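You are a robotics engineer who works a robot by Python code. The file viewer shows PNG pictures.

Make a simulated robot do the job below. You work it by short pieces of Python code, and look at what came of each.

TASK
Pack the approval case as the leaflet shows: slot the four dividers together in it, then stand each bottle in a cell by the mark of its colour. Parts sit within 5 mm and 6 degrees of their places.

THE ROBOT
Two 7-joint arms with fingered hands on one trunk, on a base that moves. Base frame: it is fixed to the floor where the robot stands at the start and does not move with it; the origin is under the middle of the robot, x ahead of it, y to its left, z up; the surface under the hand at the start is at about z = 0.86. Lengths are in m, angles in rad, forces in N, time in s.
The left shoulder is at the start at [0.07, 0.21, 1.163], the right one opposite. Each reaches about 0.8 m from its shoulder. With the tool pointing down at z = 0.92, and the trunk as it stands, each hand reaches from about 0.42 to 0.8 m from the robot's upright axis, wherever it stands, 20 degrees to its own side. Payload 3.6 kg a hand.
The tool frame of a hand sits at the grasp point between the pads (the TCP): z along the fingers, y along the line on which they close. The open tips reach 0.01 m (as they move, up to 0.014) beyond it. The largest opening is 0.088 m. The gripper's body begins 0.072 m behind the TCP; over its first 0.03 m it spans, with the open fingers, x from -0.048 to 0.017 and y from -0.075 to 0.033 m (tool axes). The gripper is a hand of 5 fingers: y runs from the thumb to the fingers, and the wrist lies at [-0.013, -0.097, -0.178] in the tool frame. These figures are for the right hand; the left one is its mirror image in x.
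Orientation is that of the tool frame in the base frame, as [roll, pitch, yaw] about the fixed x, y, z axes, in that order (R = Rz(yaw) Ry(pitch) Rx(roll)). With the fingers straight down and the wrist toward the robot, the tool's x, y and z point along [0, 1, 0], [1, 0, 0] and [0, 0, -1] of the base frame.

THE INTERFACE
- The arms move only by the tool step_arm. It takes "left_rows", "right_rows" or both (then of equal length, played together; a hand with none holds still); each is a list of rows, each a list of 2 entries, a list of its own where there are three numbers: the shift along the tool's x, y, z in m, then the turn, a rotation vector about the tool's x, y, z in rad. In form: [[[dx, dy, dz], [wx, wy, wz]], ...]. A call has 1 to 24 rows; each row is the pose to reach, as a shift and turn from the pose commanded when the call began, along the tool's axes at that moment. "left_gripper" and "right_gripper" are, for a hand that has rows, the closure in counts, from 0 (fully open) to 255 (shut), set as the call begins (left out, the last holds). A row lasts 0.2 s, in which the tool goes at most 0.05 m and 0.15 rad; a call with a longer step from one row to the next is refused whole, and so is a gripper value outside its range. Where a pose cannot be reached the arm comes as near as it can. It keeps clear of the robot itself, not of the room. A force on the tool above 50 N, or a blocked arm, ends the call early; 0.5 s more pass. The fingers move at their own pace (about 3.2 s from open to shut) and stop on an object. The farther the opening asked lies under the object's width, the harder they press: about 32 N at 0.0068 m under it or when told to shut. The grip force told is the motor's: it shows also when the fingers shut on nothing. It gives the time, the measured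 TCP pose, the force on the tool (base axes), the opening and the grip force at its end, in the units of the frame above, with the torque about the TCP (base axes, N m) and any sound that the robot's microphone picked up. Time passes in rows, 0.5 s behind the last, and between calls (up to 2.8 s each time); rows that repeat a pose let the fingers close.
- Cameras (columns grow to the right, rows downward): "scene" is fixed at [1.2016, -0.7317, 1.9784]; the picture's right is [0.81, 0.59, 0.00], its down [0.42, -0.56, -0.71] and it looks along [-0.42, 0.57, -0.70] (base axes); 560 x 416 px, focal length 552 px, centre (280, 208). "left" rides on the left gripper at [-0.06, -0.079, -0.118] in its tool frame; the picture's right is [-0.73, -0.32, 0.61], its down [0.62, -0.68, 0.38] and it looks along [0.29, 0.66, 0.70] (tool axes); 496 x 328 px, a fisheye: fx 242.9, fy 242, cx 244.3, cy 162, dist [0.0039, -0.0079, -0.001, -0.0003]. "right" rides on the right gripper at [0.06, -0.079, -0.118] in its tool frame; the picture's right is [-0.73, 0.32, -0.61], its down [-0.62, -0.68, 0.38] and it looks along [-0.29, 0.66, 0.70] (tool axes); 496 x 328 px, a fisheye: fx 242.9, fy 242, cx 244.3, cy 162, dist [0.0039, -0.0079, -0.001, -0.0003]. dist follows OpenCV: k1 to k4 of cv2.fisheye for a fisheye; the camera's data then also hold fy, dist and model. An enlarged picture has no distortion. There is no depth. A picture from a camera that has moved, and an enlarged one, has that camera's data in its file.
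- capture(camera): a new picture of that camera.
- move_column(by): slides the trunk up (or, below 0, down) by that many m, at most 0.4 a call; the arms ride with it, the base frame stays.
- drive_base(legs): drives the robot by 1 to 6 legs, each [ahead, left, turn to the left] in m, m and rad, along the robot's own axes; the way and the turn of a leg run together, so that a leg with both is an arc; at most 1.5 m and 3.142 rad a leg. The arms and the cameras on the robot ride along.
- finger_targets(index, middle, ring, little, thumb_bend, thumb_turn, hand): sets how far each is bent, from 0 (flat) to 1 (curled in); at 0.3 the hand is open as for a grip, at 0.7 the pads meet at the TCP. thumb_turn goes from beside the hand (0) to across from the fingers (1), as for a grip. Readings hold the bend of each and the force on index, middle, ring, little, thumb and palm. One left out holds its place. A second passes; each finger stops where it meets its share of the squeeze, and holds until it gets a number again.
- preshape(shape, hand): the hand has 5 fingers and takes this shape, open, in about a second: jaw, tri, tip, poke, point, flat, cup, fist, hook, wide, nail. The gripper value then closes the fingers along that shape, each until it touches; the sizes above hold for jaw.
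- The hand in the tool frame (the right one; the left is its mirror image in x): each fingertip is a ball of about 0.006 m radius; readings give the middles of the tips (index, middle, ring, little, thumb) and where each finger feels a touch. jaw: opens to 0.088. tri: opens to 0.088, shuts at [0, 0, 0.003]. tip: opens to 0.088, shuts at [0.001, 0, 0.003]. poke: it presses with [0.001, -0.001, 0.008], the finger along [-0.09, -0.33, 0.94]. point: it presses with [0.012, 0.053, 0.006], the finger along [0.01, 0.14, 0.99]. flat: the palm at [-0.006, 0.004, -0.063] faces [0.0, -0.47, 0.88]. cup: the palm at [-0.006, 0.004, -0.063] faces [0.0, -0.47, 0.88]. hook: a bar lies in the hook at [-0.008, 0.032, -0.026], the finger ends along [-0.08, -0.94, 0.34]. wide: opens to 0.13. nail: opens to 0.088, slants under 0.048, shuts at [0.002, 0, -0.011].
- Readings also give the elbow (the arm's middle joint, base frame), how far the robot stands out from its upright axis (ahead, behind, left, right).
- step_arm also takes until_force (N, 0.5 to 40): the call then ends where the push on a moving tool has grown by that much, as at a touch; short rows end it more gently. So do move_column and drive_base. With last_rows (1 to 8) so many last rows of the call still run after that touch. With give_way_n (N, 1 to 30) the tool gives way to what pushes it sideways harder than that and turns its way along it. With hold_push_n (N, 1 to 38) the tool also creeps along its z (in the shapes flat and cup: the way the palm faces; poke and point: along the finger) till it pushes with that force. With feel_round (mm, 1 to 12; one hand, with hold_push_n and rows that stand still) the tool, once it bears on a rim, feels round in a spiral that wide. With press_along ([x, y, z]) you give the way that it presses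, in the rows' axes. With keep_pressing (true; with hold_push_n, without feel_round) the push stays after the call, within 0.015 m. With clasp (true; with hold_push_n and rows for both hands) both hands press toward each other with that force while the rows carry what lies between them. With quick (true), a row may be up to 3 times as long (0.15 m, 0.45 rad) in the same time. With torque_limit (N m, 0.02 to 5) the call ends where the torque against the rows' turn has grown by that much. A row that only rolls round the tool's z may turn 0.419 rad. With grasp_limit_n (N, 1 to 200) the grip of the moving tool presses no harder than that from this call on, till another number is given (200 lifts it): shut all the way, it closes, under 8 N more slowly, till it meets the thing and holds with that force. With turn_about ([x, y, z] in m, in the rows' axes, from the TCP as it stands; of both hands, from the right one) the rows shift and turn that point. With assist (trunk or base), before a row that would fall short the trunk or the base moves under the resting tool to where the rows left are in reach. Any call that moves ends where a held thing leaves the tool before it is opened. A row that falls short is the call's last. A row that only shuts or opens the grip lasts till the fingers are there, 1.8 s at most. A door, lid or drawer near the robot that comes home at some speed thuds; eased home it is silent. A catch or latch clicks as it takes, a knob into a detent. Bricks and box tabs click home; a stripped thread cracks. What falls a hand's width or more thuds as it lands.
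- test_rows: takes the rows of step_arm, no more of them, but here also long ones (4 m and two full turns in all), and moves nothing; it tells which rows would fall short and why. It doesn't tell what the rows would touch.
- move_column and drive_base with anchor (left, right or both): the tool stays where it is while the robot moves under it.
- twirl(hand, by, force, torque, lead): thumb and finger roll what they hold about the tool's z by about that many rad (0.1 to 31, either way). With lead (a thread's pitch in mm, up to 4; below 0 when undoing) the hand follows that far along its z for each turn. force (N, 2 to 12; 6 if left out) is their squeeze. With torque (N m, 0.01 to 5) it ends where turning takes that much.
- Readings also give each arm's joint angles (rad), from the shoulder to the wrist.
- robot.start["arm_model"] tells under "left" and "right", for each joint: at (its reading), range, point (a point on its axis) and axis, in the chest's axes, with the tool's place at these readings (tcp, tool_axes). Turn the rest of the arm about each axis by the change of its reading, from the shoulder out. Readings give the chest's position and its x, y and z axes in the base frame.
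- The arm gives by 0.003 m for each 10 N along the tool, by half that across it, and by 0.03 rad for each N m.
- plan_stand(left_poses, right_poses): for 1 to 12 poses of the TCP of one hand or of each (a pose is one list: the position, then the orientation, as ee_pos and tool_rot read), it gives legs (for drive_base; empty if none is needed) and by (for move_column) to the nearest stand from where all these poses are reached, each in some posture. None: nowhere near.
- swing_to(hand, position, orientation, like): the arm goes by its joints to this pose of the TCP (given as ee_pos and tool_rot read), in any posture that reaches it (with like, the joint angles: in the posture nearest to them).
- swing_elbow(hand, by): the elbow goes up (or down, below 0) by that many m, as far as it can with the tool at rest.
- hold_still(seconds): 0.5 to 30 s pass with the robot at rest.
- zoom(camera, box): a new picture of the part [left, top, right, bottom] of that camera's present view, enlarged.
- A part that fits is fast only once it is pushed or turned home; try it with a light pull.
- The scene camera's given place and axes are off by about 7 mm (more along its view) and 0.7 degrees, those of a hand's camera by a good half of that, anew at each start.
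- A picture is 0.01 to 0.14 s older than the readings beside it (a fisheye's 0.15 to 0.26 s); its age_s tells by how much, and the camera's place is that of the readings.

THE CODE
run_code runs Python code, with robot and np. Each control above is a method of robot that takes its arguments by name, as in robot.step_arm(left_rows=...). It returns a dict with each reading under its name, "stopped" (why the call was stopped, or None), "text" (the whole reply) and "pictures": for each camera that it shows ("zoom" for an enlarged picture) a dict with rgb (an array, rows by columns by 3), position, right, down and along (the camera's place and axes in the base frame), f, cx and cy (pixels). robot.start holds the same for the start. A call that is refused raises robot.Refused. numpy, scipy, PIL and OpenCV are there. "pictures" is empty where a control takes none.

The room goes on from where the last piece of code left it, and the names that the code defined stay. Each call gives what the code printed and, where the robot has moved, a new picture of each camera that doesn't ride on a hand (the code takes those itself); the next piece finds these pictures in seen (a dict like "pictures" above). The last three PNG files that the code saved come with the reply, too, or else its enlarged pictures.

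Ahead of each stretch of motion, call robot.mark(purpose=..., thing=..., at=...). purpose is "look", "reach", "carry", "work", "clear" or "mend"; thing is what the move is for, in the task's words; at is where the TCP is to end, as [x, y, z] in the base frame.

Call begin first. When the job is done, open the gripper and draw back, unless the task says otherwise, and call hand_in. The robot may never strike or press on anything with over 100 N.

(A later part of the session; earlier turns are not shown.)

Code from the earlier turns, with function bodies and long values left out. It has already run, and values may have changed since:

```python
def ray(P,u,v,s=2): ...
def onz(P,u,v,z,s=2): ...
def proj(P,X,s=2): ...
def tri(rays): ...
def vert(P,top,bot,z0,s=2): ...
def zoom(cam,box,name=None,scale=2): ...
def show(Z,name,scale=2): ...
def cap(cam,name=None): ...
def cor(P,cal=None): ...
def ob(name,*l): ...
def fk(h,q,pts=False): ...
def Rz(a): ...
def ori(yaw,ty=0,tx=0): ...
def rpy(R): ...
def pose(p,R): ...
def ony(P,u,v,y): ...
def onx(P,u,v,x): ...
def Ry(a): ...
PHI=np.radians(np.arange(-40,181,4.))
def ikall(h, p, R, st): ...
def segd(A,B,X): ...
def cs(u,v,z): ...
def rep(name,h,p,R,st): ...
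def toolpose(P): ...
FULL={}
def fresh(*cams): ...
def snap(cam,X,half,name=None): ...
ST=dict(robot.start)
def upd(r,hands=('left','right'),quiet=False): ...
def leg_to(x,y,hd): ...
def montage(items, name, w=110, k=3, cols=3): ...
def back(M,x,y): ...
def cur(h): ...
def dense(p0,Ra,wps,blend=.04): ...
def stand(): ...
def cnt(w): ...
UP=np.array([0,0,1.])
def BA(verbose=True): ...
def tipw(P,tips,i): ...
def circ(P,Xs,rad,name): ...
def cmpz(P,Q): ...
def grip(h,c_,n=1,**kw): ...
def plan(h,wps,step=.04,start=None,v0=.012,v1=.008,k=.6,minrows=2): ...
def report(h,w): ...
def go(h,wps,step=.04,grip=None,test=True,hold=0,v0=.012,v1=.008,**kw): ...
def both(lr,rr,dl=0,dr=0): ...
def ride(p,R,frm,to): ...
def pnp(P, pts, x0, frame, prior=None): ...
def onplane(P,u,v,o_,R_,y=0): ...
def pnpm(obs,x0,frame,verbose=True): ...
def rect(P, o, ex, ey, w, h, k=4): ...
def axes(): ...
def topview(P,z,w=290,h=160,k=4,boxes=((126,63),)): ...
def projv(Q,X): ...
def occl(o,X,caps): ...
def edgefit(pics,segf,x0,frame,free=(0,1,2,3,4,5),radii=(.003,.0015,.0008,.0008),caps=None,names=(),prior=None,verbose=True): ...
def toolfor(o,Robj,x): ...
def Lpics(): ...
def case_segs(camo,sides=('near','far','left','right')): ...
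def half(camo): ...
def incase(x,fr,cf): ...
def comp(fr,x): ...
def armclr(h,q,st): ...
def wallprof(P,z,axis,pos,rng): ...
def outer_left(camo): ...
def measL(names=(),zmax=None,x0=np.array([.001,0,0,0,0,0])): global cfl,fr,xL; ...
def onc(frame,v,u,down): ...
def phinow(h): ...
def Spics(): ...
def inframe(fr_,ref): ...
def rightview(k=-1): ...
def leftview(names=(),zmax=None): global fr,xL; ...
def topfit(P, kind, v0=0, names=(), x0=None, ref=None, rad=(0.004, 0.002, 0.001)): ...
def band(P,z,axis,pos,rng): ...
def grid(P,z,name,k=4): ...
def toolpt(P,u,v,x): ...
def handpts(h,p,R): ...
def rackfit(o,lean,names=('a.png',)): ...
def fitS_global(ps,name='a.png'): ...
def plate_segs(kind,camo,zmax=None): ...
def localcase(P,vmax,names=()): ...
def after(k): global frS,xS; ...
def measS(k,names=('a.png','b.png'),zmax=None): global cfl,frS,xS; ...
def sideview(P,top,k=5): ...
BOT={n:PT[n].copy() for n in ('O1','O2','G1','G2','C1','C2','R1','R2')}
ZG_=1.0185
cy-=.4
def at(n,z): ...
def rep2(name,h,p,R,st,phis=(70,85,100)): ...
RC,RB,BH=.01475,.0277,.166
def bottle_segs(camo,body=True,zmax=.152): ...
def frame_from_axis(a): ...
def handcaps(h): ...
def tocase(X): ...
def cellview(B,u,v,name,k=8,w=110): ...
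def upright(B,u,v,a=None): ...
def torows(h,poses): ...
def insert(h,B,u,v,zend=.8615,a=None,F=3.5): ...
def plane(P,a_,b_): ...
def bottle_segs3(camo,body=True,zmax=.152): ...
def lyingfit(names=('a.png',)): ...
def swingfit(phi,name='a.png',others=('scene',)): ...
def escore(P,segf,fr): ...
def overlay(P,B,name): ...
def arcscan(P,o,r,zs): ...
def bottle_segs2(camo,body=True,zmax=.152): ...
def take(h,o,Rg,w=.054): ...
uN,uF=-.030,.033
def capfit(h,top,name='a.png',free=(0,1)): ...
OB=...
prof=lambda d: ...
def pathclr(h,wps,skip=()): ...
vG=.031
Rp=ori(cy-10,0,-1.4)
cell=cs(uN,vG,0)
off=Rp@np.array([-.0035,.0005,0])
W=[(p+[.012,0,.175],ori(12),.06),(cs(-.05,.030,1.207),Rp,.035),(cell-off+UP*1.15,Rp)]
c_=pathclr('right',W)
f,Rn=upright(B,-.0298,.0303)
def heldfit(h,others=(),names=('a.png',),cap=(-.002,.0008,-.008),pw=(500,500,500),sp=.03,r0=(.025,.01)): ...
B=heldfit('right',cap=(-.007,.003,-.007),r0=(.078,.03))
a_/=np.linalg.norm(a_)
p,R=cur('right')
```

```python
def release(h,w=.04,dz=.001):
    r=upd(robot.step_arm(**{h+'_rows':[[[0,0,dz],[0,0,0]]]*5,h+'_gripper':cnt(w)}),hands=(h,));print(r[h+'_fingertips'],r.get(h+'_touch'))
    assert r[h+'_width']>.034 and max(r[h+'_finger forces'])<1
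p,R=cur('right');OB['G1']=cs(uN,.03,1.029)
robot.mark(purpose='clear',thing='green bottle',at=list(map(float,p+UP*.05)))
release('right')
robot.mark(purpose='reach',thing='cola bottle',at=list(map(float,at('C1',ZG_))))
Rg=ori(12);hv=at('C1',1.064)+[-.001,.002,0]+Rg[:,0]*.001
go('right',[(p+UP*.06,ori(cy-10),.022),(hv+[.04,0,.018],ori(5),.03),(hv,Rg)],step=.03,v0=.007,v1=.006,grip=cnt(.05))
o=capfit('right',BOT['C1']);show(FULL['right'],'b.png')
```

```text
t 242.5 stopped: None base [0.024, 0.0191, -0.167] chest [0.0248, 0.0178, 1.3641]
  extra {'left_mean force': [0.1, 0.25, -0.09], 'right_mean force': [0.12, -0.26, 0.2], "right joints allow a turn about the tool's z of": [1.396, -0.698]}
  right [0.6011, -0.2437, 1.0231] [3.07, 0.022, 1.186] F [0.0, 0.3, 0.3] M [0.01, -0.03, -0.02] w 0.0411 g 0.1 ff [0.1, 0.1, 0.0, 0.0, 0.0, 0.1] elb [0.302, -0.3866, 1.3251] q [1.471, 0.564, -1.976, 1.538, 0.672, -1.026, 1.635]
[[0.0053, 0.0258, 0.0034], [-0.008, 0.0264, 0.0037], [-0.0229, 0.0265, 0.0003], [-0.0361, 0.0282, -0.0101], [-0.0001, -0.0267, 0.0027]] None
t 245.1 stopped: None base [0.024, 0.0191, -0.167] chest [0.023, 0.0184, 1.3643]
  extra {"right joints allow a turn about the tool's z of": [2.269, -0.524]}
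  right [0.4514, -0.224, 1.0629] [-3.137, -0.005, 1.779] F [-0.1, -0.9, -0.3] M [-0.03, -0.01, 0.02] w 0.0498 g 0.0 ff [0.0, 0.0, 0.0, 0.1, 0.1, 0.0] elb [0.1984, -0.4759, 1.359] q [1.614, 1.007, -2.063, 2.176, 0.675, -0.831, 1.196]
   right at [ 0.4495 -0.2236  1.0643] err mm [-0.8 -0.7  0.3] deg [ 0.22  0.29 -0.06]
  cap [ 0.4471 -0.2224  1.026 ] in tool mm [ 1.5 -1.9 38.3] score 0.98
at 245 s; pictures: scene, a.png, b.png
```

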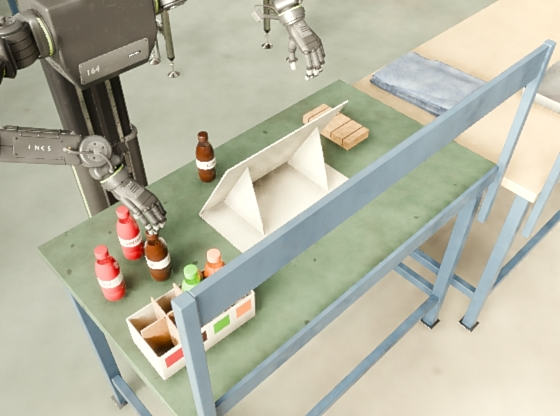

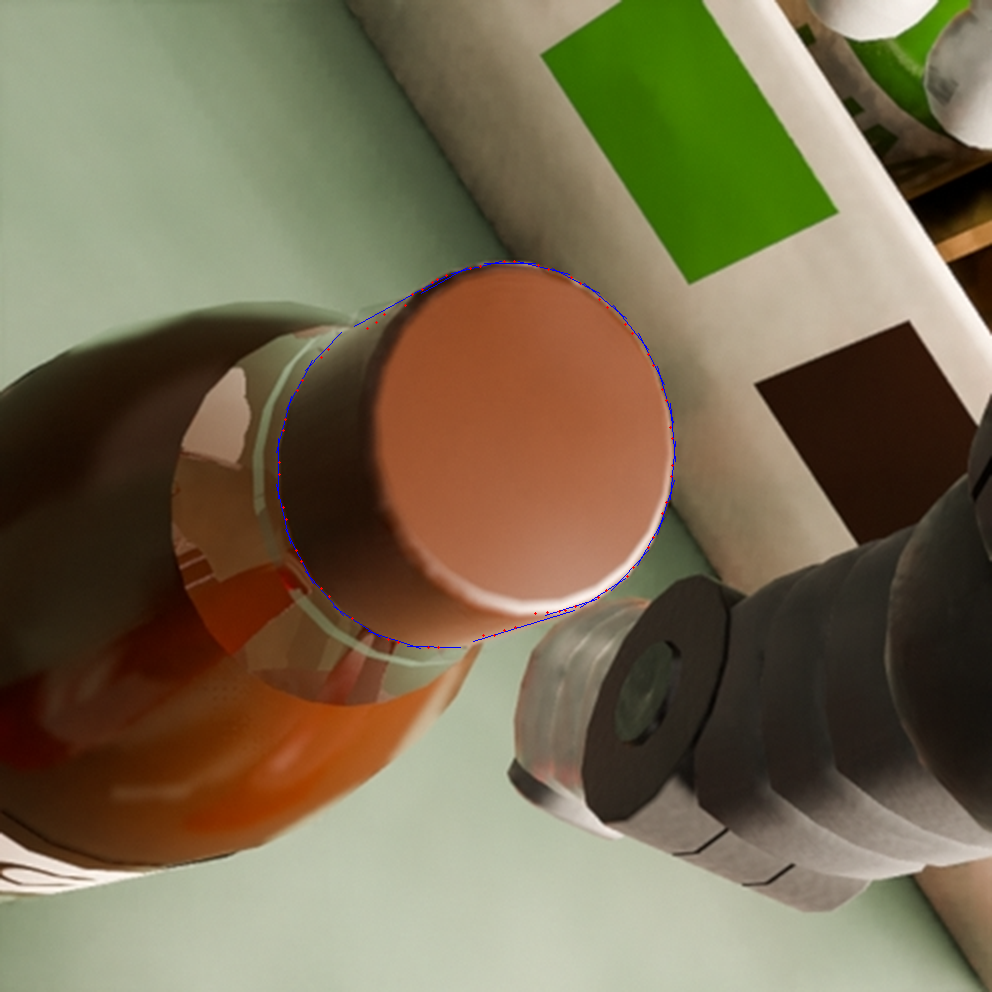

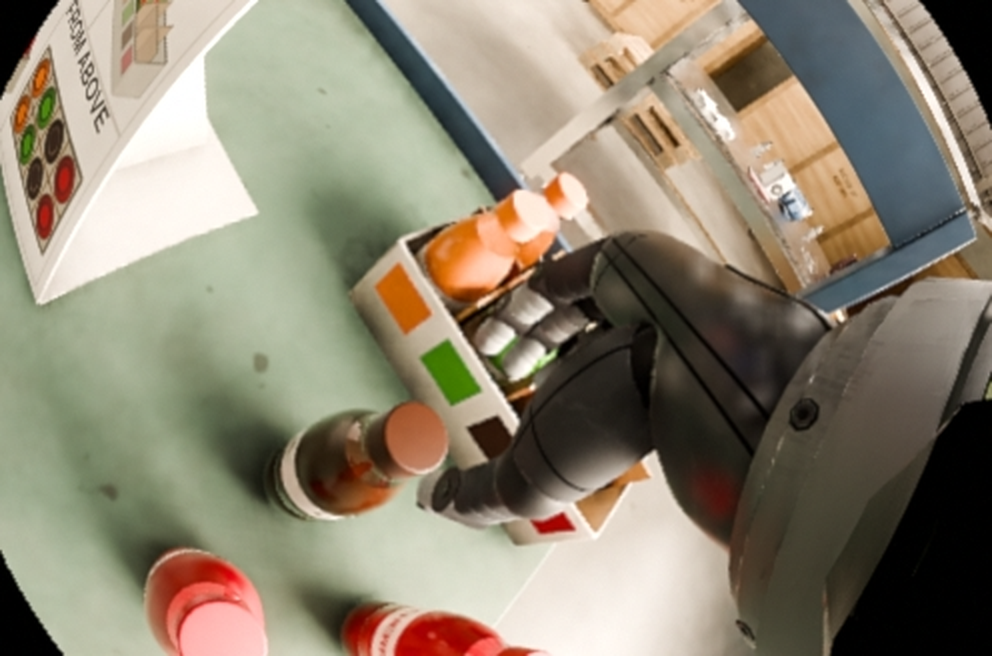

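```python
def take(h,o,Rg,w=.054):
    m=1 if h=='right' else -1
    tg=np.array([*o[:2],ZG_])
    go(h,[(tg,Rg)],step=.015,v0=.008,v1=.005,grip=cnt(w),grasp_limit_n=22)
    o=capfit(h,np.array([*o[:2],1.026]),free=(0,1,2));p,R=cur(h);e=R.T@(o-p)-[-.0015*m,0,-.0075]
    assert np.hypot(e[0],e[1])<.006,e
    sh=[float(e[0]*.8),float(e[1]*.8),float(np.clip(e[2],-.003,.003)*.7)]
    r=upd(robot.step_arm(**{h+'_rows':[[sh,[0,0,0]]]*7,h+'_gripper':255}),hands=(h,));print(r[h+'_fingertips'])
    return r
take('right',o+[.001,0,0],Rg)
B=heldfit('right',names=('b.png',),r0=(0,0));del OB['C1']
vC=-.0325;Rp=ori(cy,0,-.6);cell=cs(uF,vC,0);p,R=cur('right');off=Rp@np.array([-.002,.0005,0])
W=[(p+[.012,-.01,.125],ori(6),.06),(cs(-.055,-.04,1.185),Rp,.04),(cell-off+UP*1.149,Rp)]
print(pathclr('right',W))
st=stand()
for z in (1.15,1.02): rep('far C','right',cell+UP*z,Rp,st)
```

```text
t 246.6 stopped: None base [0.024, 0.0191, -0.167] chest [0.0233, 0.0186, 1.3643]
  extra {"right joints allow a turn about the tool's z of": [2.094, -0.524]}
  right [0.4484, -0.2218, 1.0188] [-3.139, 0.003, 1.776] F [-0.4, 0.2, 0.4] M [0.0, 0.01, -0.04] w 0.0536 g 0.0 ff [0.1, 0.0, 0.1, 0.0, 0.0, 0.1] elb [0.206, -0.4683, 1.3317] q [1.473, 0.965, -2.053, 2.105, 0.52, -0.803, 1.269]
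   right at [ 0.4482 -0.2218  1.0177] err mm [ 0.1  0.6 -0.8] deg [-0.13  0.14 -0.1 ]
  cap [ 0.4499 -0.2229  1.0231] in tool mm [-1.5  1.4 -5.4] score 0.89
t 248.6 stopped: None base [0.024, 0.0191, -0.167] chest [0.0234, 0.0186, 1.3643]
  extra {'left_mean force': [-0.03, -0.02, 0.06], 'right_mean force': [0.09, 0.05, -0.26], 'right_touch': [[0.0031, 0.0145, 0.0031], [-0.0077, 0.014, 0.0039], None, None, [-0.0003, -0.0138, 0.0019]], "right joints allow a turn about the tool's z of": [2.094, -0.524]}
  right [0.4482, -0.2231, 1.0149] [-3.139, 0.003, 1.776] F [0.4, 0.7, 0.7] M [-0.01, 0.01, 0.02] w 0.0211 g 15.0 ff [7.1, 6.4, 0.0, 0.0, 12.3, 0.1] elb [0.2081, -0.4661, 1.3312] q [1.468, 0.963, -2.053, 2.101, 0.515, -0.799, 1.272]
[[0.005, 0.0172, 0.0038], [-0.0088, 0.0168, 0.0031], [-0.0237, 0.011, -0.0004], [-0.0357, 0.0135, -0.0097], [0.0008, -0.0178, 0.0021]]
  scores [0.81, 0.81, 0.81, 0.81, 0.81, 0.81, 0.81, 0.81, 0.75]
fit mm [-0.8  0.3 -1.6] deg [0.05 0.34 0.  ] n [171] med res 0.09
  top [-182.6   25.9 1025.6] foot [-183.3   26.2  859.6] tilt u,v deg [-0.23  0.12] cap in tool [-2.8  1.1 -9.6]
{'G2': 0.012, 'O1': 0.085, 'O2': 0.075, 'R1': 0.047, 'R2': 0.065, 'C2': 0.315, 'G1': 0.022, 'case': 0.016, 'leaf': 0.165}
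far C      d=0.51 mg 0.58 | phi 44..136 Ez 1.23..1.46 clr 0.342
far C      d=0.54 mg 0.72 | phi -40..140 Ez 1.15..1.38 clr 0.237
at 249 s; pictures: scene, a.png, b.png
```

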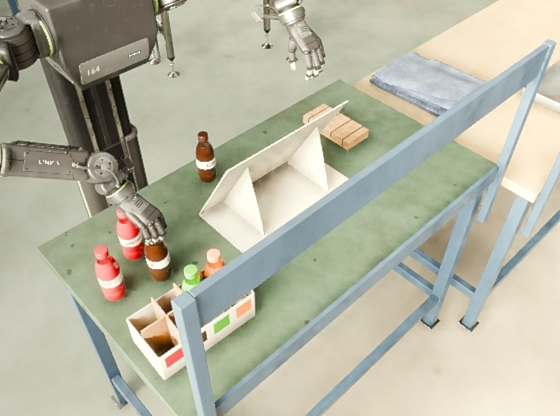

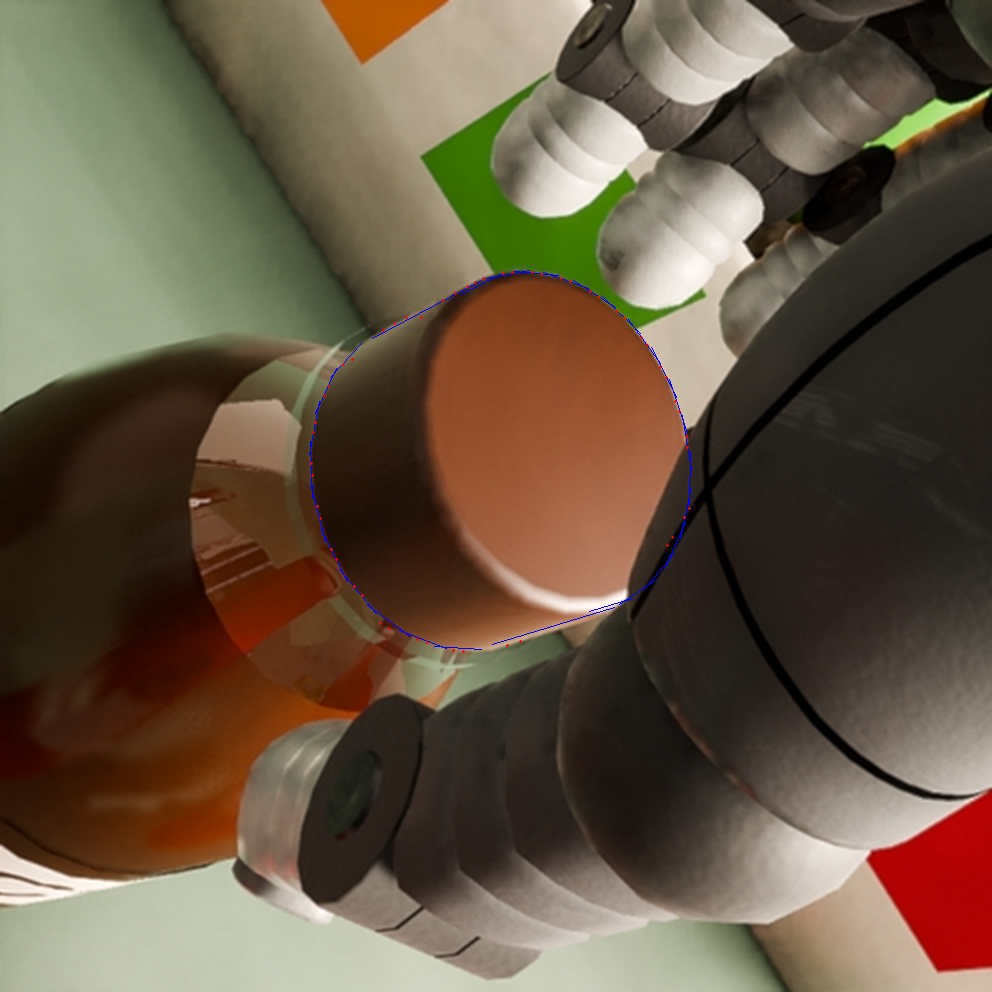

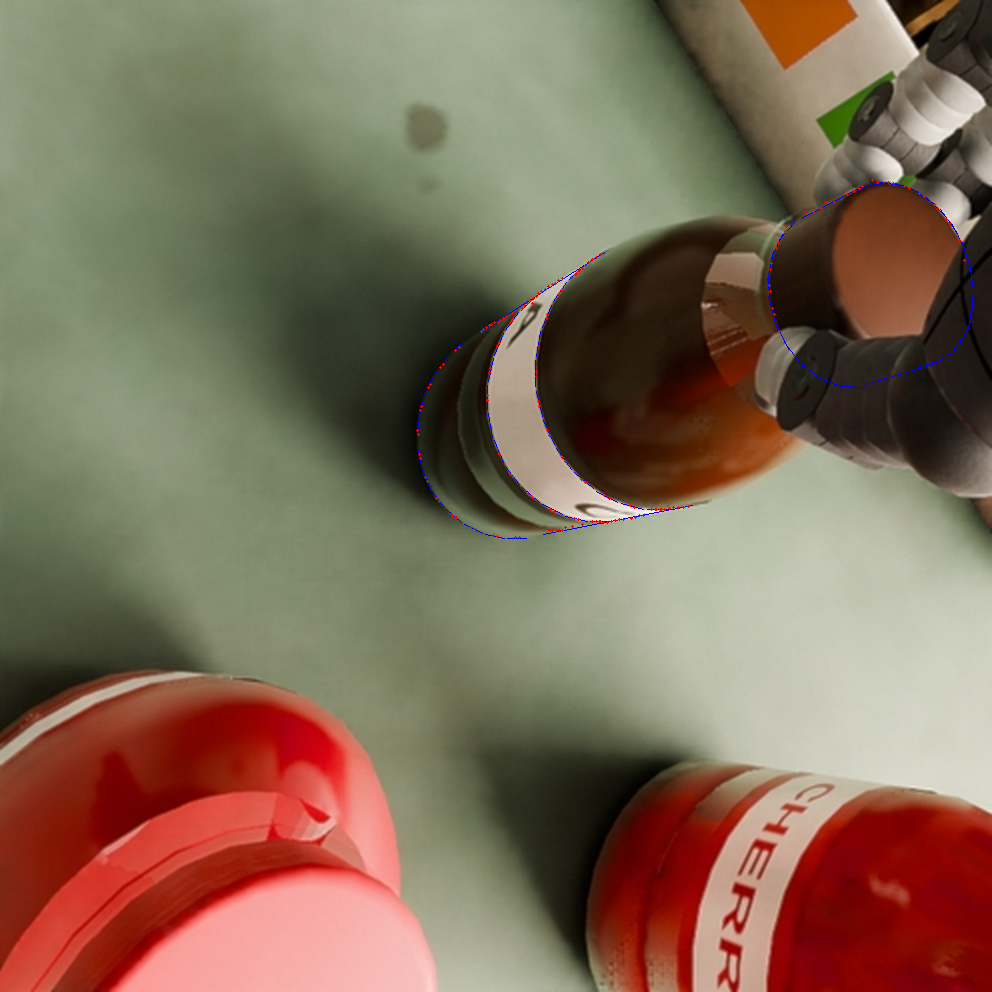

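```python
W=[(p+[.012,-.01,.125],ori(6),.06),(cs(-.055,-.05,1.188),Rp,.04),(cell-off+UP*1.146,Rp)]
print(pathclr('right',W))
robot.mark(purpose='carry',thing='cola bottle',at=[float(cell[0]),float(cell[1]),1.02])
go('right',W,step=.03,v0=.008,v1=.005,hold=1);print(ST['right_fingertips'])
B=heldfit('right',cap=(-.0025,.001,-.009),r0=(.015,.005));cellview(B,uF,vC,'b.png')
```

```text
{'G2': 0.011, 'O1': 0.088, 'O2': 0.074, 'R1': 0.047, 'R2': 0.064, 'C2': 0.315, 'G1': 0.027, 'case': 0.013, 'leaf': 0.165}
t 252.2 stopped: None base [0.024, 0.0191, -0.167] chest [0.0246, 0.0177, 1.3642]
  extra {'right_touch': [[0.0033, 0.0128, 0.0035], [-0.0084, 0.0145, 0.0045], None, None, [-0.0013, -0.0135, 0.002]], "right joints allow a turn about the tool's z of": [1.396, -1.222]}
  right [0.6495, -0.3225, 1.1464] [3.132, -0.002, 1.367] F [0.5, 0.2, -2.8] M [0.0, 0.0, 0.0] w 0.017 g 21.6 ff [11.1, 8.9, 0.0, 0.1, 18.4, 0.1] elb [0.278, -0.4138, 1.3892] q [1.707, 0.677, -1.93, 1.33, 1.225, -0.848, 0.902]
   right at [ 0.6509 -0.3235  1.1474] err mm [1.2 0.  1.4] deg [-0.12 -0.11  0.23]
[[0.0055, 0.0152, 0.0043], [-0.0085, 0.0162, 0.0041], [-0.0225, 0.01, 0.0003], [-0.0361, 0.0113, -0.0105], [0.0008, -0.0178, 0.0021]]
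  scores [0.83, 0.83, 0.83, 0.83, 0.83, 0.83, 0.78, 0.77, 0.56]
fit mm [-0.6 -0.2  0.2] deg [1.13 0.36 0.  ] n [167] med res 0.09
  top [  34.3  -33.3 1156.3] foot [ 33.2 -32.5 990.3] tilt u,v deg [-0.39  0.26] cap in tool [-3.1  0.8 -8.8]
at 252 s; pictures: scene, a.png, b.png
```

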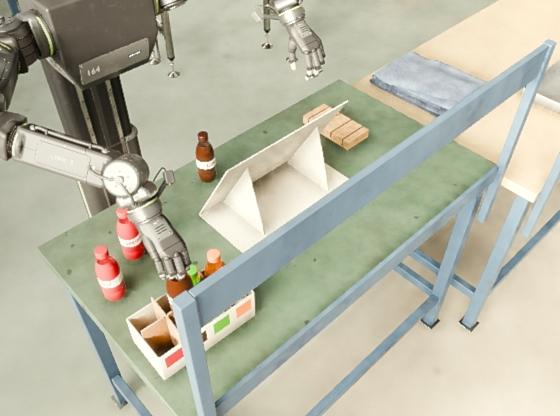

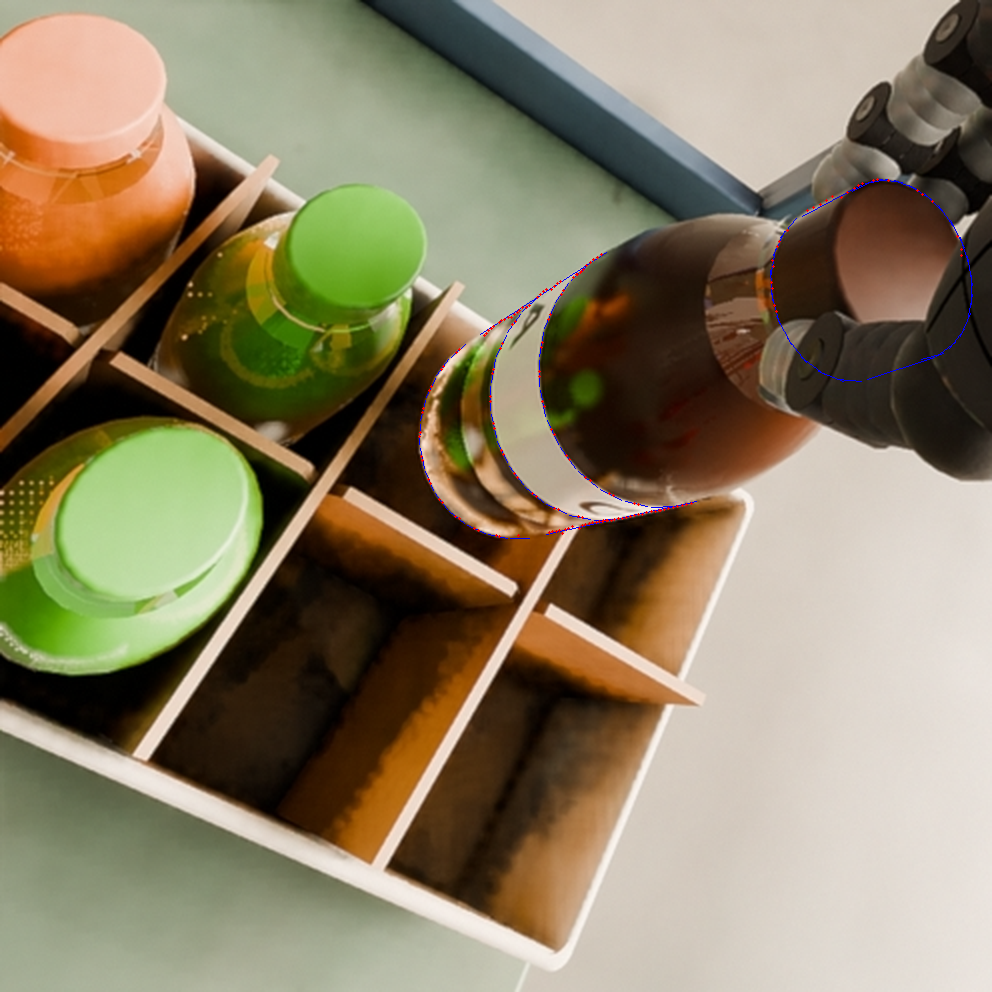

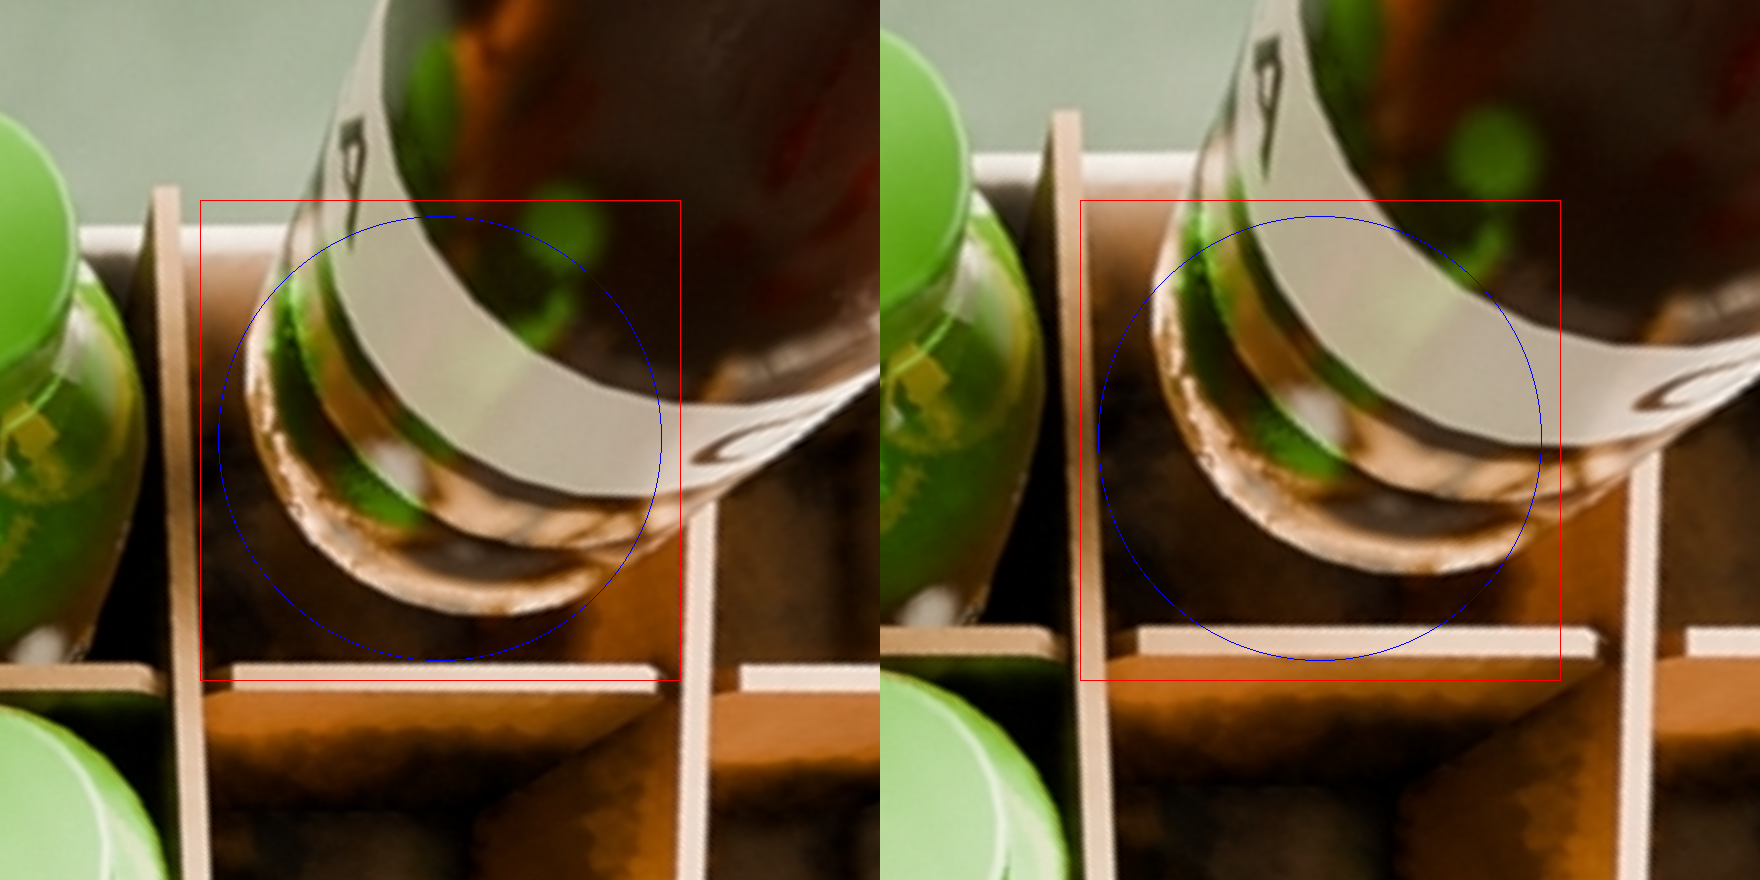

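```python
r=insert('right',B,.0348,-.0326,zend=.862)
fresh('scene','left','right');p,R=cur('right');snap('right',p-UP*.04,.1,'a.png');snap('scene',cs(0,0,.98),.15,'c.png')
st=stand()
for yw in (50,65,80):
    for z in (ZG_,1.07): rep2('C2 %d %.2f'%(yw,z),'right',at('C2',z),ori(yw),st)
for q,yw in (((.33,0,1.12),55),((.36,-.06,1.15),45),((.42,-.13,1.19),35),((.5,-.25,1.19),10)):
    rep2('mid','right',np.array(q),ori(yw),st)
for z in (1.15,1.02): rep('near C','right',cs(uN,vC,z),ori(cy),st)
print(ST['stands out'],cur('left')[0],ST['left_elbow'])
```

```text
t 259.0 stopped: stopped in row 18 (right hand): the force on the tool changed by as much as was asked; the commanded pose now lies on the row's line, as far along as the tool got base [0.024, 0.0191, -0.167] chest [0.0253, 0.0185, 1.365]
  extra {'right_touch': [[0.0029, 0.0126, 0.003], [-0.0083, 0.0131, 0.0034], None, None, [-0.0011, -0.0144, 0.0015]], "right joints allow a turn about the tool's z of": [1.222, -0.175], 'stopped in row 18 (right hand)': "the force on the tool changed by as much as was asked; the commanded pose now lies on the row's line, as far along as the tool got"}
  right [0.6511, -0.3213, 1.0207] [3.128, 0.005, 1.364] F [-0.6, 0.0, -1.7] M [-0.01, 0.05, -0.03] w 0.0175 g 21.7 ff [12.6, 10.2, 0.0, 0.0, 20.1, 0.1] elb [0.2925, -0.389, 1.3245] q [1.471, 0.583, -1.984, 1.168, 1.044, -0.642, 1.04]
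   right at [ 0.6515 -0.3217  1.0216] err mm [-0.1  1.4  2.5] deg [0.08 0.13 0.06]
C2 50 1.02 d=0.34 mg 0.33 | phi 52..132 Ez 1.14..1.42 clr 0.264
      clr [0.253, 0.249, 0.252] hand [0.169 0.155 0.193 0.246 0.292 0.308]
C2 50 1.07 d=0.32 mg 0.31 | phi 72..140 Ez 1.23..1.48 clr 0.277
      clr [0.26, 0.262, 0.275] hand [0.195 0.181 0.22  0.273 0.318 0.334]
C2 65 1.02 d=0.35 mg 0.42 | phi 32..140 Ez 1.09..1.44 clr 0.256
      clr [0.241, 0.241, 0.241] hand [0.169 0.16  0.192 0.234 0.27  0.296]
C2 65 1.07 d=0.33 mg 0.34 | phi 52..148 Ez 1.16..1.50 clr 0.271
      clr [0.258, 0.26, 0.267] hand [0.195 0.186 0.218 0.26  0.296 0.323]
C2 80 1.02 d=0.36 mg 0.48 | phi 32..144 Ez 1.10..1.45 clr 0.241
      clr [0.226, 0.226, 0.226] hand [0.169 0.166 0.192 0.221 0.248 0.281]
C2 80 1.07 d=0.34 mg 0.39 | phi 48..152 Ez 1.15..1.51 clr 0.259
      clr [0.249, 0.251, 0.252] hand [0.195 0.192 0.218 0.247 0.274 0.307]
mid        d=0.26 mg 0.08 | phi 64..160 Ez 1.21..1.57 clr 0.305
      clr [0.263, 0.263, 0.263] hand [0.175 0.162 0.198 0.253 0.305 0.313]
mid        d=0.25 mg 0.05 | phi 68..144 Ez 1.24..1.56 clr 0.323
      clr [0.272, 0.272, 0.272] hand [0.163 0.144 0.189 0.26  0.323 0.307]
mid        d=0.29 mg 0.19 | phi 68..132 Ez 1.27..1.54 clr 0.342
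      clr [0.289, 0.289, 0.289] hand [0.157 0.144 0.199 0.276 0.343 0.292]
mid        d=0.36 mg 0.46 | phi 68..124 Ez 1.28..1.50 clr 0.363
      clr [0.322, 0.322, 0.322] hand [0.222 0.236 0.264 0.312 0.364 0.274]
near C     d=0.45 mg 0.52 | phi 64..132 Ez 1.26..1.48 clr 0.337
near C     d=0.48 mg 0.63 | phi -36..136 Ez 1.11..1.40 clr 0.243
[0.725, 0.267, 0.578, 0.431] [0.5347 0.249  1.2509] [0.2401, 0.4965, 1.3962]
at 259 s; pictures: scene, a.png, c.png
```

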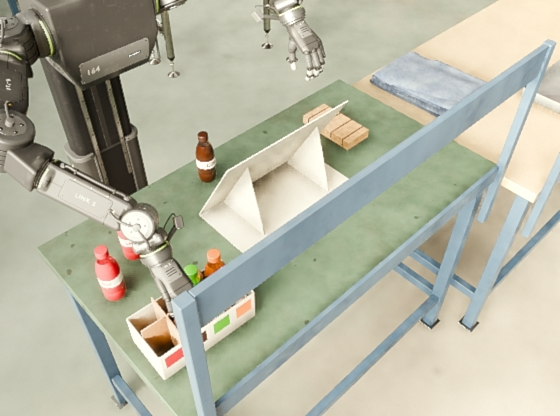

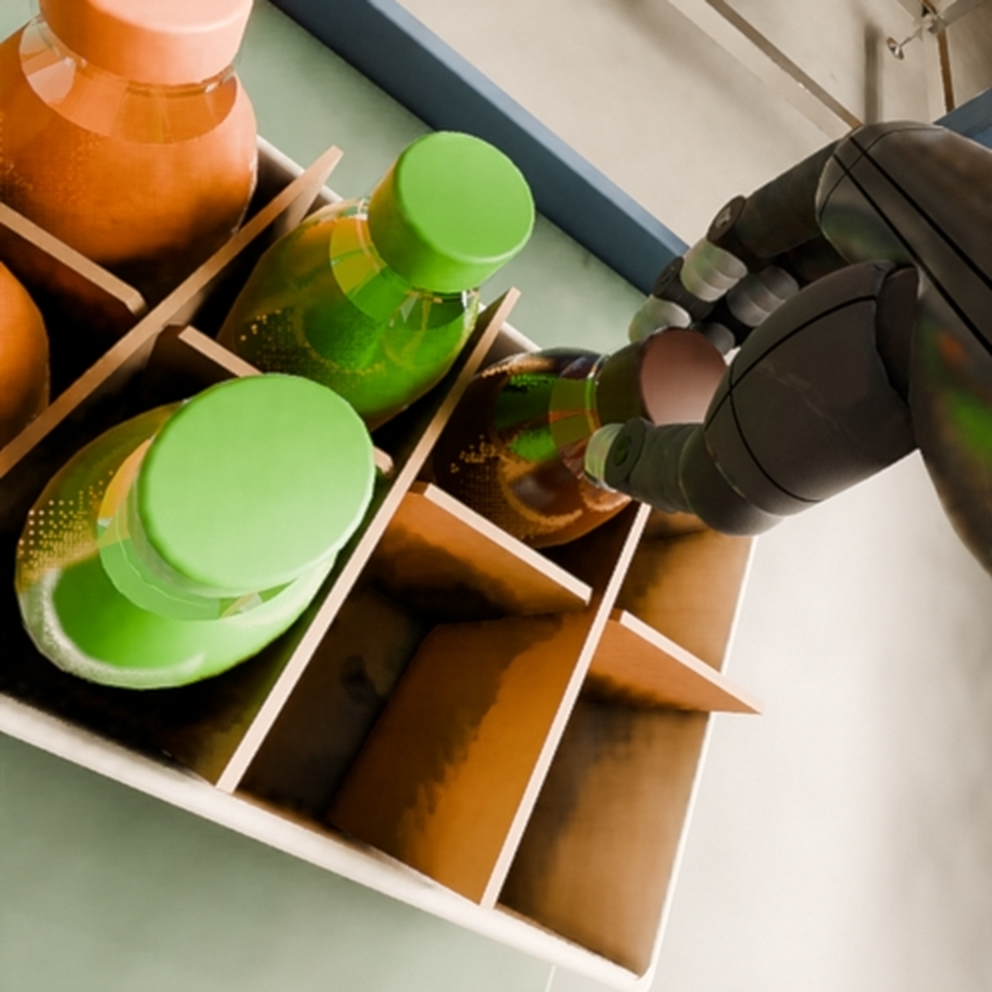

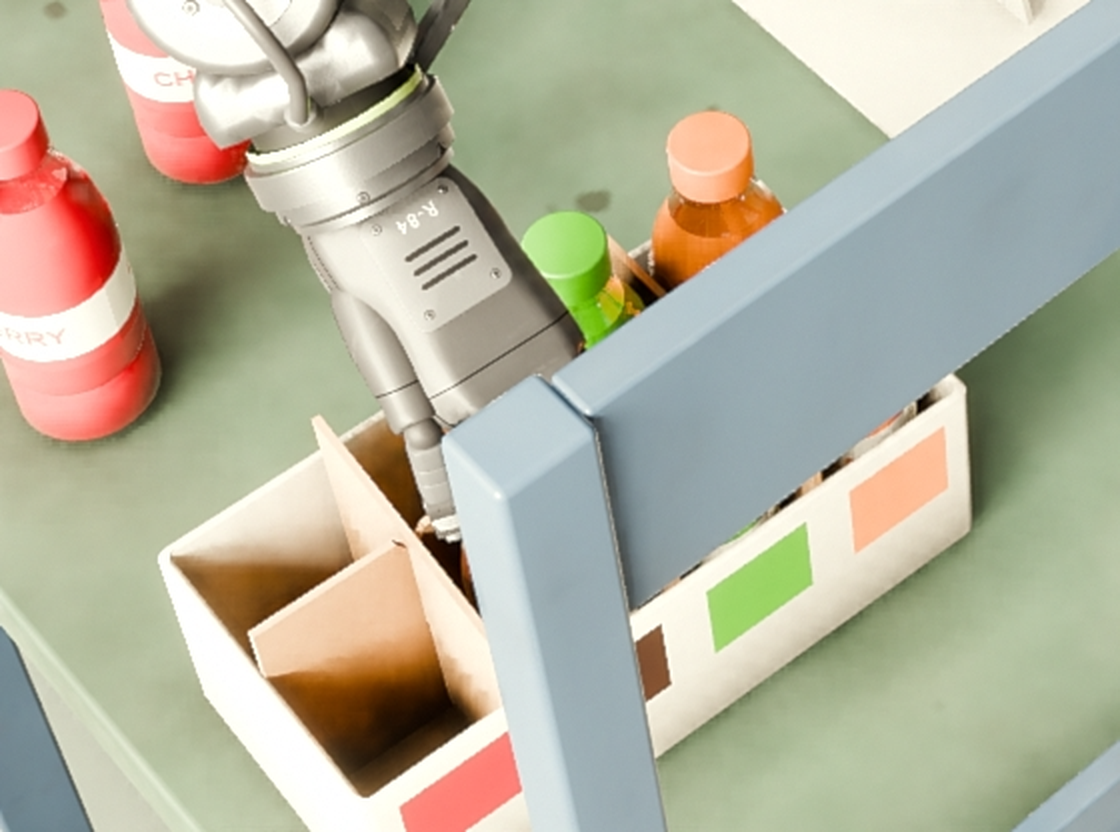

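```python
OB['C1']=cs(uF,vC,1.029);p,R=cur('right');Rg=ori(78);hv=at('C2',1.064)
def pathik(h,wps,start=None,step=.04):
    rows,ps=plan(h,wps,step,start=start,v0=.008,v1=.006);st=stand();out=[]
    for q,Rq in ps:
        r_=ikall(h,q,Rq,st)
        if r_ is None: out.append('X');continue
        ok=np.degrees(PHI[r_['mg']>.02]);out.append('%.2f(%d-%d)'%(r_['d'],ok.min(),ok.max()) if len(ok) else 'NO')
    print(len(rows),out)
Wout=[(p+UP*.075,R,.03),(np.array([.47,-.18,1.11]),ori(52),.1),(np.array([.37,0,1.10]),ori(76),.08),(hv,Rg)]
pathik('right',Wout)
Rp=ori(cy-5,0,-1);cell=cs(uN,-.033,0);off=Rp@np.array([-.0025,.0008,0]);g0=at('C2',ZG_)
Wb=[(g0+[.005,-.005,.07],Rg,.04),(np.array([.375,-.03,1.16]),ori(74),.08),(np.array([.46,-.19,1.18]),ori(40),.08),(cs(-.10,-.045,1.175),ori(cy+5,0,-1),.04),(cell-off+UP*1.148,Rp)]
pathik('right',Wb,start=(g0,Rg),step=.04)
_c=cur;cur=lambda h:(g0,Rg);print(pathclr('right',Wb,skip=('C2',)));cur=_c
print(robot.test_rows(right_rows=plan('right',Wout,.04,v0=.008,v1=.006)[0][:24])['text'])
```

```text
23 ['0.53(-40-140)', '0.53(-40-140)', '0.51(-40-136)', '0.49(-40-136)', '0.48(32-136)', '0.46(36-132)', '0.45(40-132)', '0.43(44-132)', '0.42(44-128)', '0.40(48-128)', '0.39(48-128)', '0.38(52-128)', '0.36(52-132)', '0.35(52-132)', '0.34(52-136)', '0.33(52-140)', '0.33(52-144)', '0.33(52-152)', '0.33(48-160)', '0.33(48-160)', '0.34(48-156)', '0.34(44-152)', '0.34(44-152)']
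23 ['0.36(36-148)', '0.35(40-148)', '0.33(48-156)', '0.32(52-164)', '0.31(56-160)', '0.31(56-156)', '0.31(59-148)', '0.31(59-144)', '0.32(59-136)', '0.32(59-132)', '0.33(59-128)', '0.34(59-124)', '0.34(59-124)', '0.35(64-124)', '0.35(64-119)', '0.35(64-119)', '0.36(64-119)', '0.37(68-119)', '0.38(68-124)', '0.40(68-128)', '0.43(68-128)', '0.44(68-132)', '0.44(68-132)']
{'G2': 0.039, 'O1': 0.075, 'O2': 0.09, 'R1': 0.069, 'R2': 0.071, 'G1': 0.011, 'C1': 0.014, 'case': 0.015, 'leaf': 0.04}
every row is in reach
right fingertips at the last pose, as now bent (base frame): [[0.295, 0.133, 1.059], [0.309, 0.131, 1.058], [0.322, 0.122, 1.062], [0.335, 0.12, 1.072], [0.292, 0.1, 1.059]]
at 259 s; pictures: scene
```

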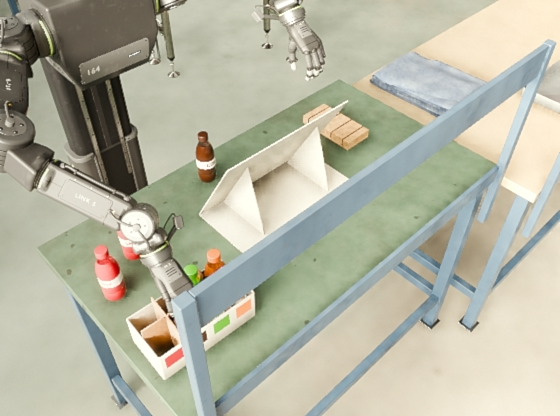

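```python
robot.mark(purpose='clear',thing='cola bottle',at=list(map(float,p+UP*.05)))
release('right',w=.042)
robot.mark(purpose='reach',thing='cola bottle',at=list(map(float,g0)))
Wout[-1]=(hv+UP*.004,Rg)
go('right',Wout,step=.04,v0=.008,v1=.006,grip=cnt(.056))
o=capfit('right',BOT['C2']);show(FULL['right'],'b.png')
```

```text
t 260.4 stopped: None base [0.024, 0.0191, -0.167] chest [0.0245, 0.0182, 1.3648]
  extra {'left_mean force': [-0.05, 0.2, -0.15], 'right_mean force': [0.32, 0.05, 0.46], "right joints allow a turn about the tool's z of": [1.222, -0.175]}
  right [0.6504, -0.3234, 1.0188] [3.127, 0.005, 1.364] F [0.1, 0.4, -0.5] M [0.02, 0.02, 0.01] w 0.0421 g 0.0 ff [0.0, 0.0, 0.0, 0.0, 0.0, 0.1] elb [0.2963, -0.3894, 1.3258] q [1.466, 0.583, -1.983, 1.161, 1.042, -0.637, 1.038]
[[0.0058, 0.028, 0.0028], [-0.0093, 0.0268, 0.0026], [-0.023, 0.0272, 0.0004], [-0.0362, 0.0287, -0.0105], [0.0002, -0.0281, 0.0029]] None
t 265.7 stopped: None base [0.024, 0.0191, -0.167] chest [0.0238, 0.0192, 1.3608]
  extra {"right joints allow a turn about the tool's z of": [1.047, -0.349]}
  right [0.298, 0.1163, 1.0664] [-3.137, 0.003, 2.931] F [0.3, -0.8, 0.1] M [-0.04, 0.0, -0.01] w 0.0549 g 0.1 ff [0.0, 0.1, 0.0, 0.1, 0.0, 0.1] elb [0.3527, -0.2577, 1.3024] q [1.419, 0.117, -1.869, 2.135, 0.848, -0.866, 0.73]
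   right at [0.297  0.1187 1.0672] err mm [ 0.5  1.4 -0.8] deg [-0.07 -0.04 -0.07]
  cap [0.2947 0.1197 1.026 ] in tool mm [ 2.5  0.5 41.2] score 1.0
at 266 s; pictures: scene, a.png, b.png
```

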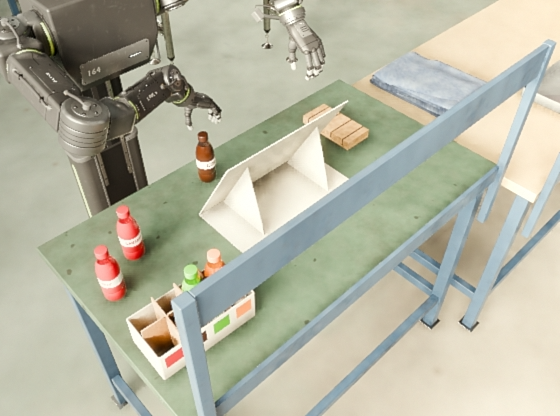

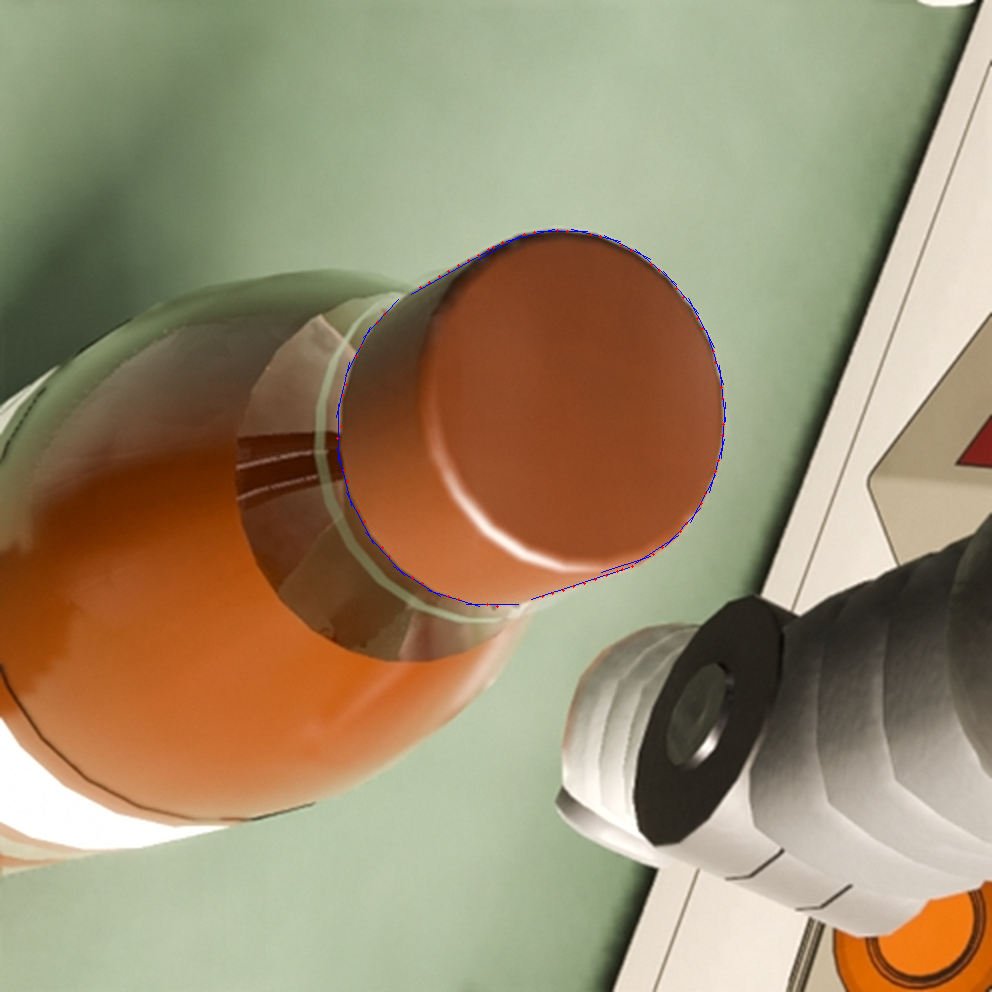

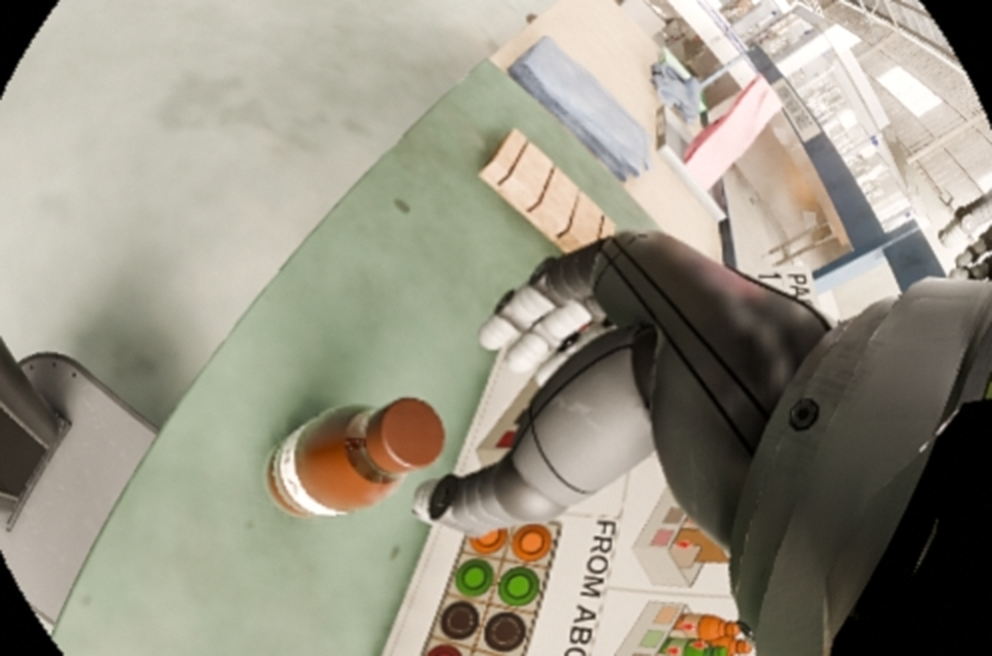

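```python
def take(h,o,Rg,w=.054):
    m=1 if h=='right' else -1
    tg=np.array([*o[:2],ZG_])
    go(h,[(tg,Rg)],step=.015,v0=.008,v1=.005,grip=cnt(w),grasp_limit_n=22)
    o=capfit(h,np.array([*o[:2],1.026]),free=(0,1,2));p,R=cur(h);e=R.T@(o-p)-[-.001*m,.0005,-.006]
    assert np.hypot(e[0],e[1])<.006,e
    sh=[float(e[0]*.8),float(e[1]*.8),float(np.clip(e[2],-.003,.003)*.6)]
    r=upd(robot.step_arm(**{h+'_rows':[[sh,[0,0,0]]]*7,h+'_gripper':255}),hands=(h,));print(r[h+'_fingertips'])
    return r
take('right',o,Rg)
B=heldfit('right',names=('b.png',),r0=(0,0));del OB['C2']
```

```text
t 267.3 stopped: None base [0.024, 0.0191, -0.167] chest [0.0247, 0.0187, 1.365]
  extra {"right joints allow a turn about the tool's z of": [0.698, -0.349]}
  right [0.2948, 0.1192, 1.0186] [-3.137, 0.003, 2.931] F [-0.2, -0.4, 0.0] M [-0.01, 0.03, 0.0] w 0.0538 g 0.1 ff [0.1, 0.0, 0.1, 0.0, 0.0, 0.0] elb [0.3437, -0.2542, 1.2744] q [1.307, 0.106, -1.953, 2.053, 0.714, -0.817, 0.728]
   right at [0.2948 0.1192 1.0199] err mm [ 0.1 -0.5  1.4] deg [-0.09  0.04 -0.18]
  cap [0.2927 0.1163 1.0291] in tool mm [ 1.5 -3.3 -9.1] score 0.92
t 269.2 stopped: None base [0.024, 0.0191, -0.167] chest [0.0248, 0.0188, 1.365]
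  extra {'left_mean force': [0.08, 0.04, 0.14], 'right_mean force': [-0.19, 0.21, 0.13], 'right_touch': [[0.0023, 0.0141, 0.0031], [-0.0093, 0.0145, 0.0034], None, None, [-0.0011, -0.0142, 0.002]], "right joints allow a turn about the tool's z of": [0.698, -0.349]}
  right [0.2934, 0.1167, 1.0197] [-3.137, 0.003, 2.931] F [0.4, 0.7, -0.9] M [0.01, -0.02, 0.0] w 0.0217 g 15.3 ff [6.7, 5.8, 0.0, 0.1, 11.9, 0.1] elb [0.344, -0.2586, 1.2763] q [1.307, 0.115, -1.953, 2.066, 0.705, -0.822, 0.733]
[[0.0043, 0.0165, 0.003], [-0.0093, 0.0183, 0.0029], [-0.0223, 0.0115, 0.0006], [-0.0359, 0.0126, -0.0101], [0.0016, -0.0177, 0.0021]]
  scores [0.89, 0.89, 0.89, 0.89, 0.89, 0.89, 0.89, 0.88, 0.83]
fit mm [-1.1  0.3  2.4] deg [-0.59  0.15  0.  ] n [170] med res 0.13
  top [-405.3  327.8 1025.7] foot [-405.6  329.2  859.8] tilt u,v deg [-0.12  0.49] cap in tool [-3.1  1.1 -5.6]
at 269 s; pictures: scene, a.png, b.png
```

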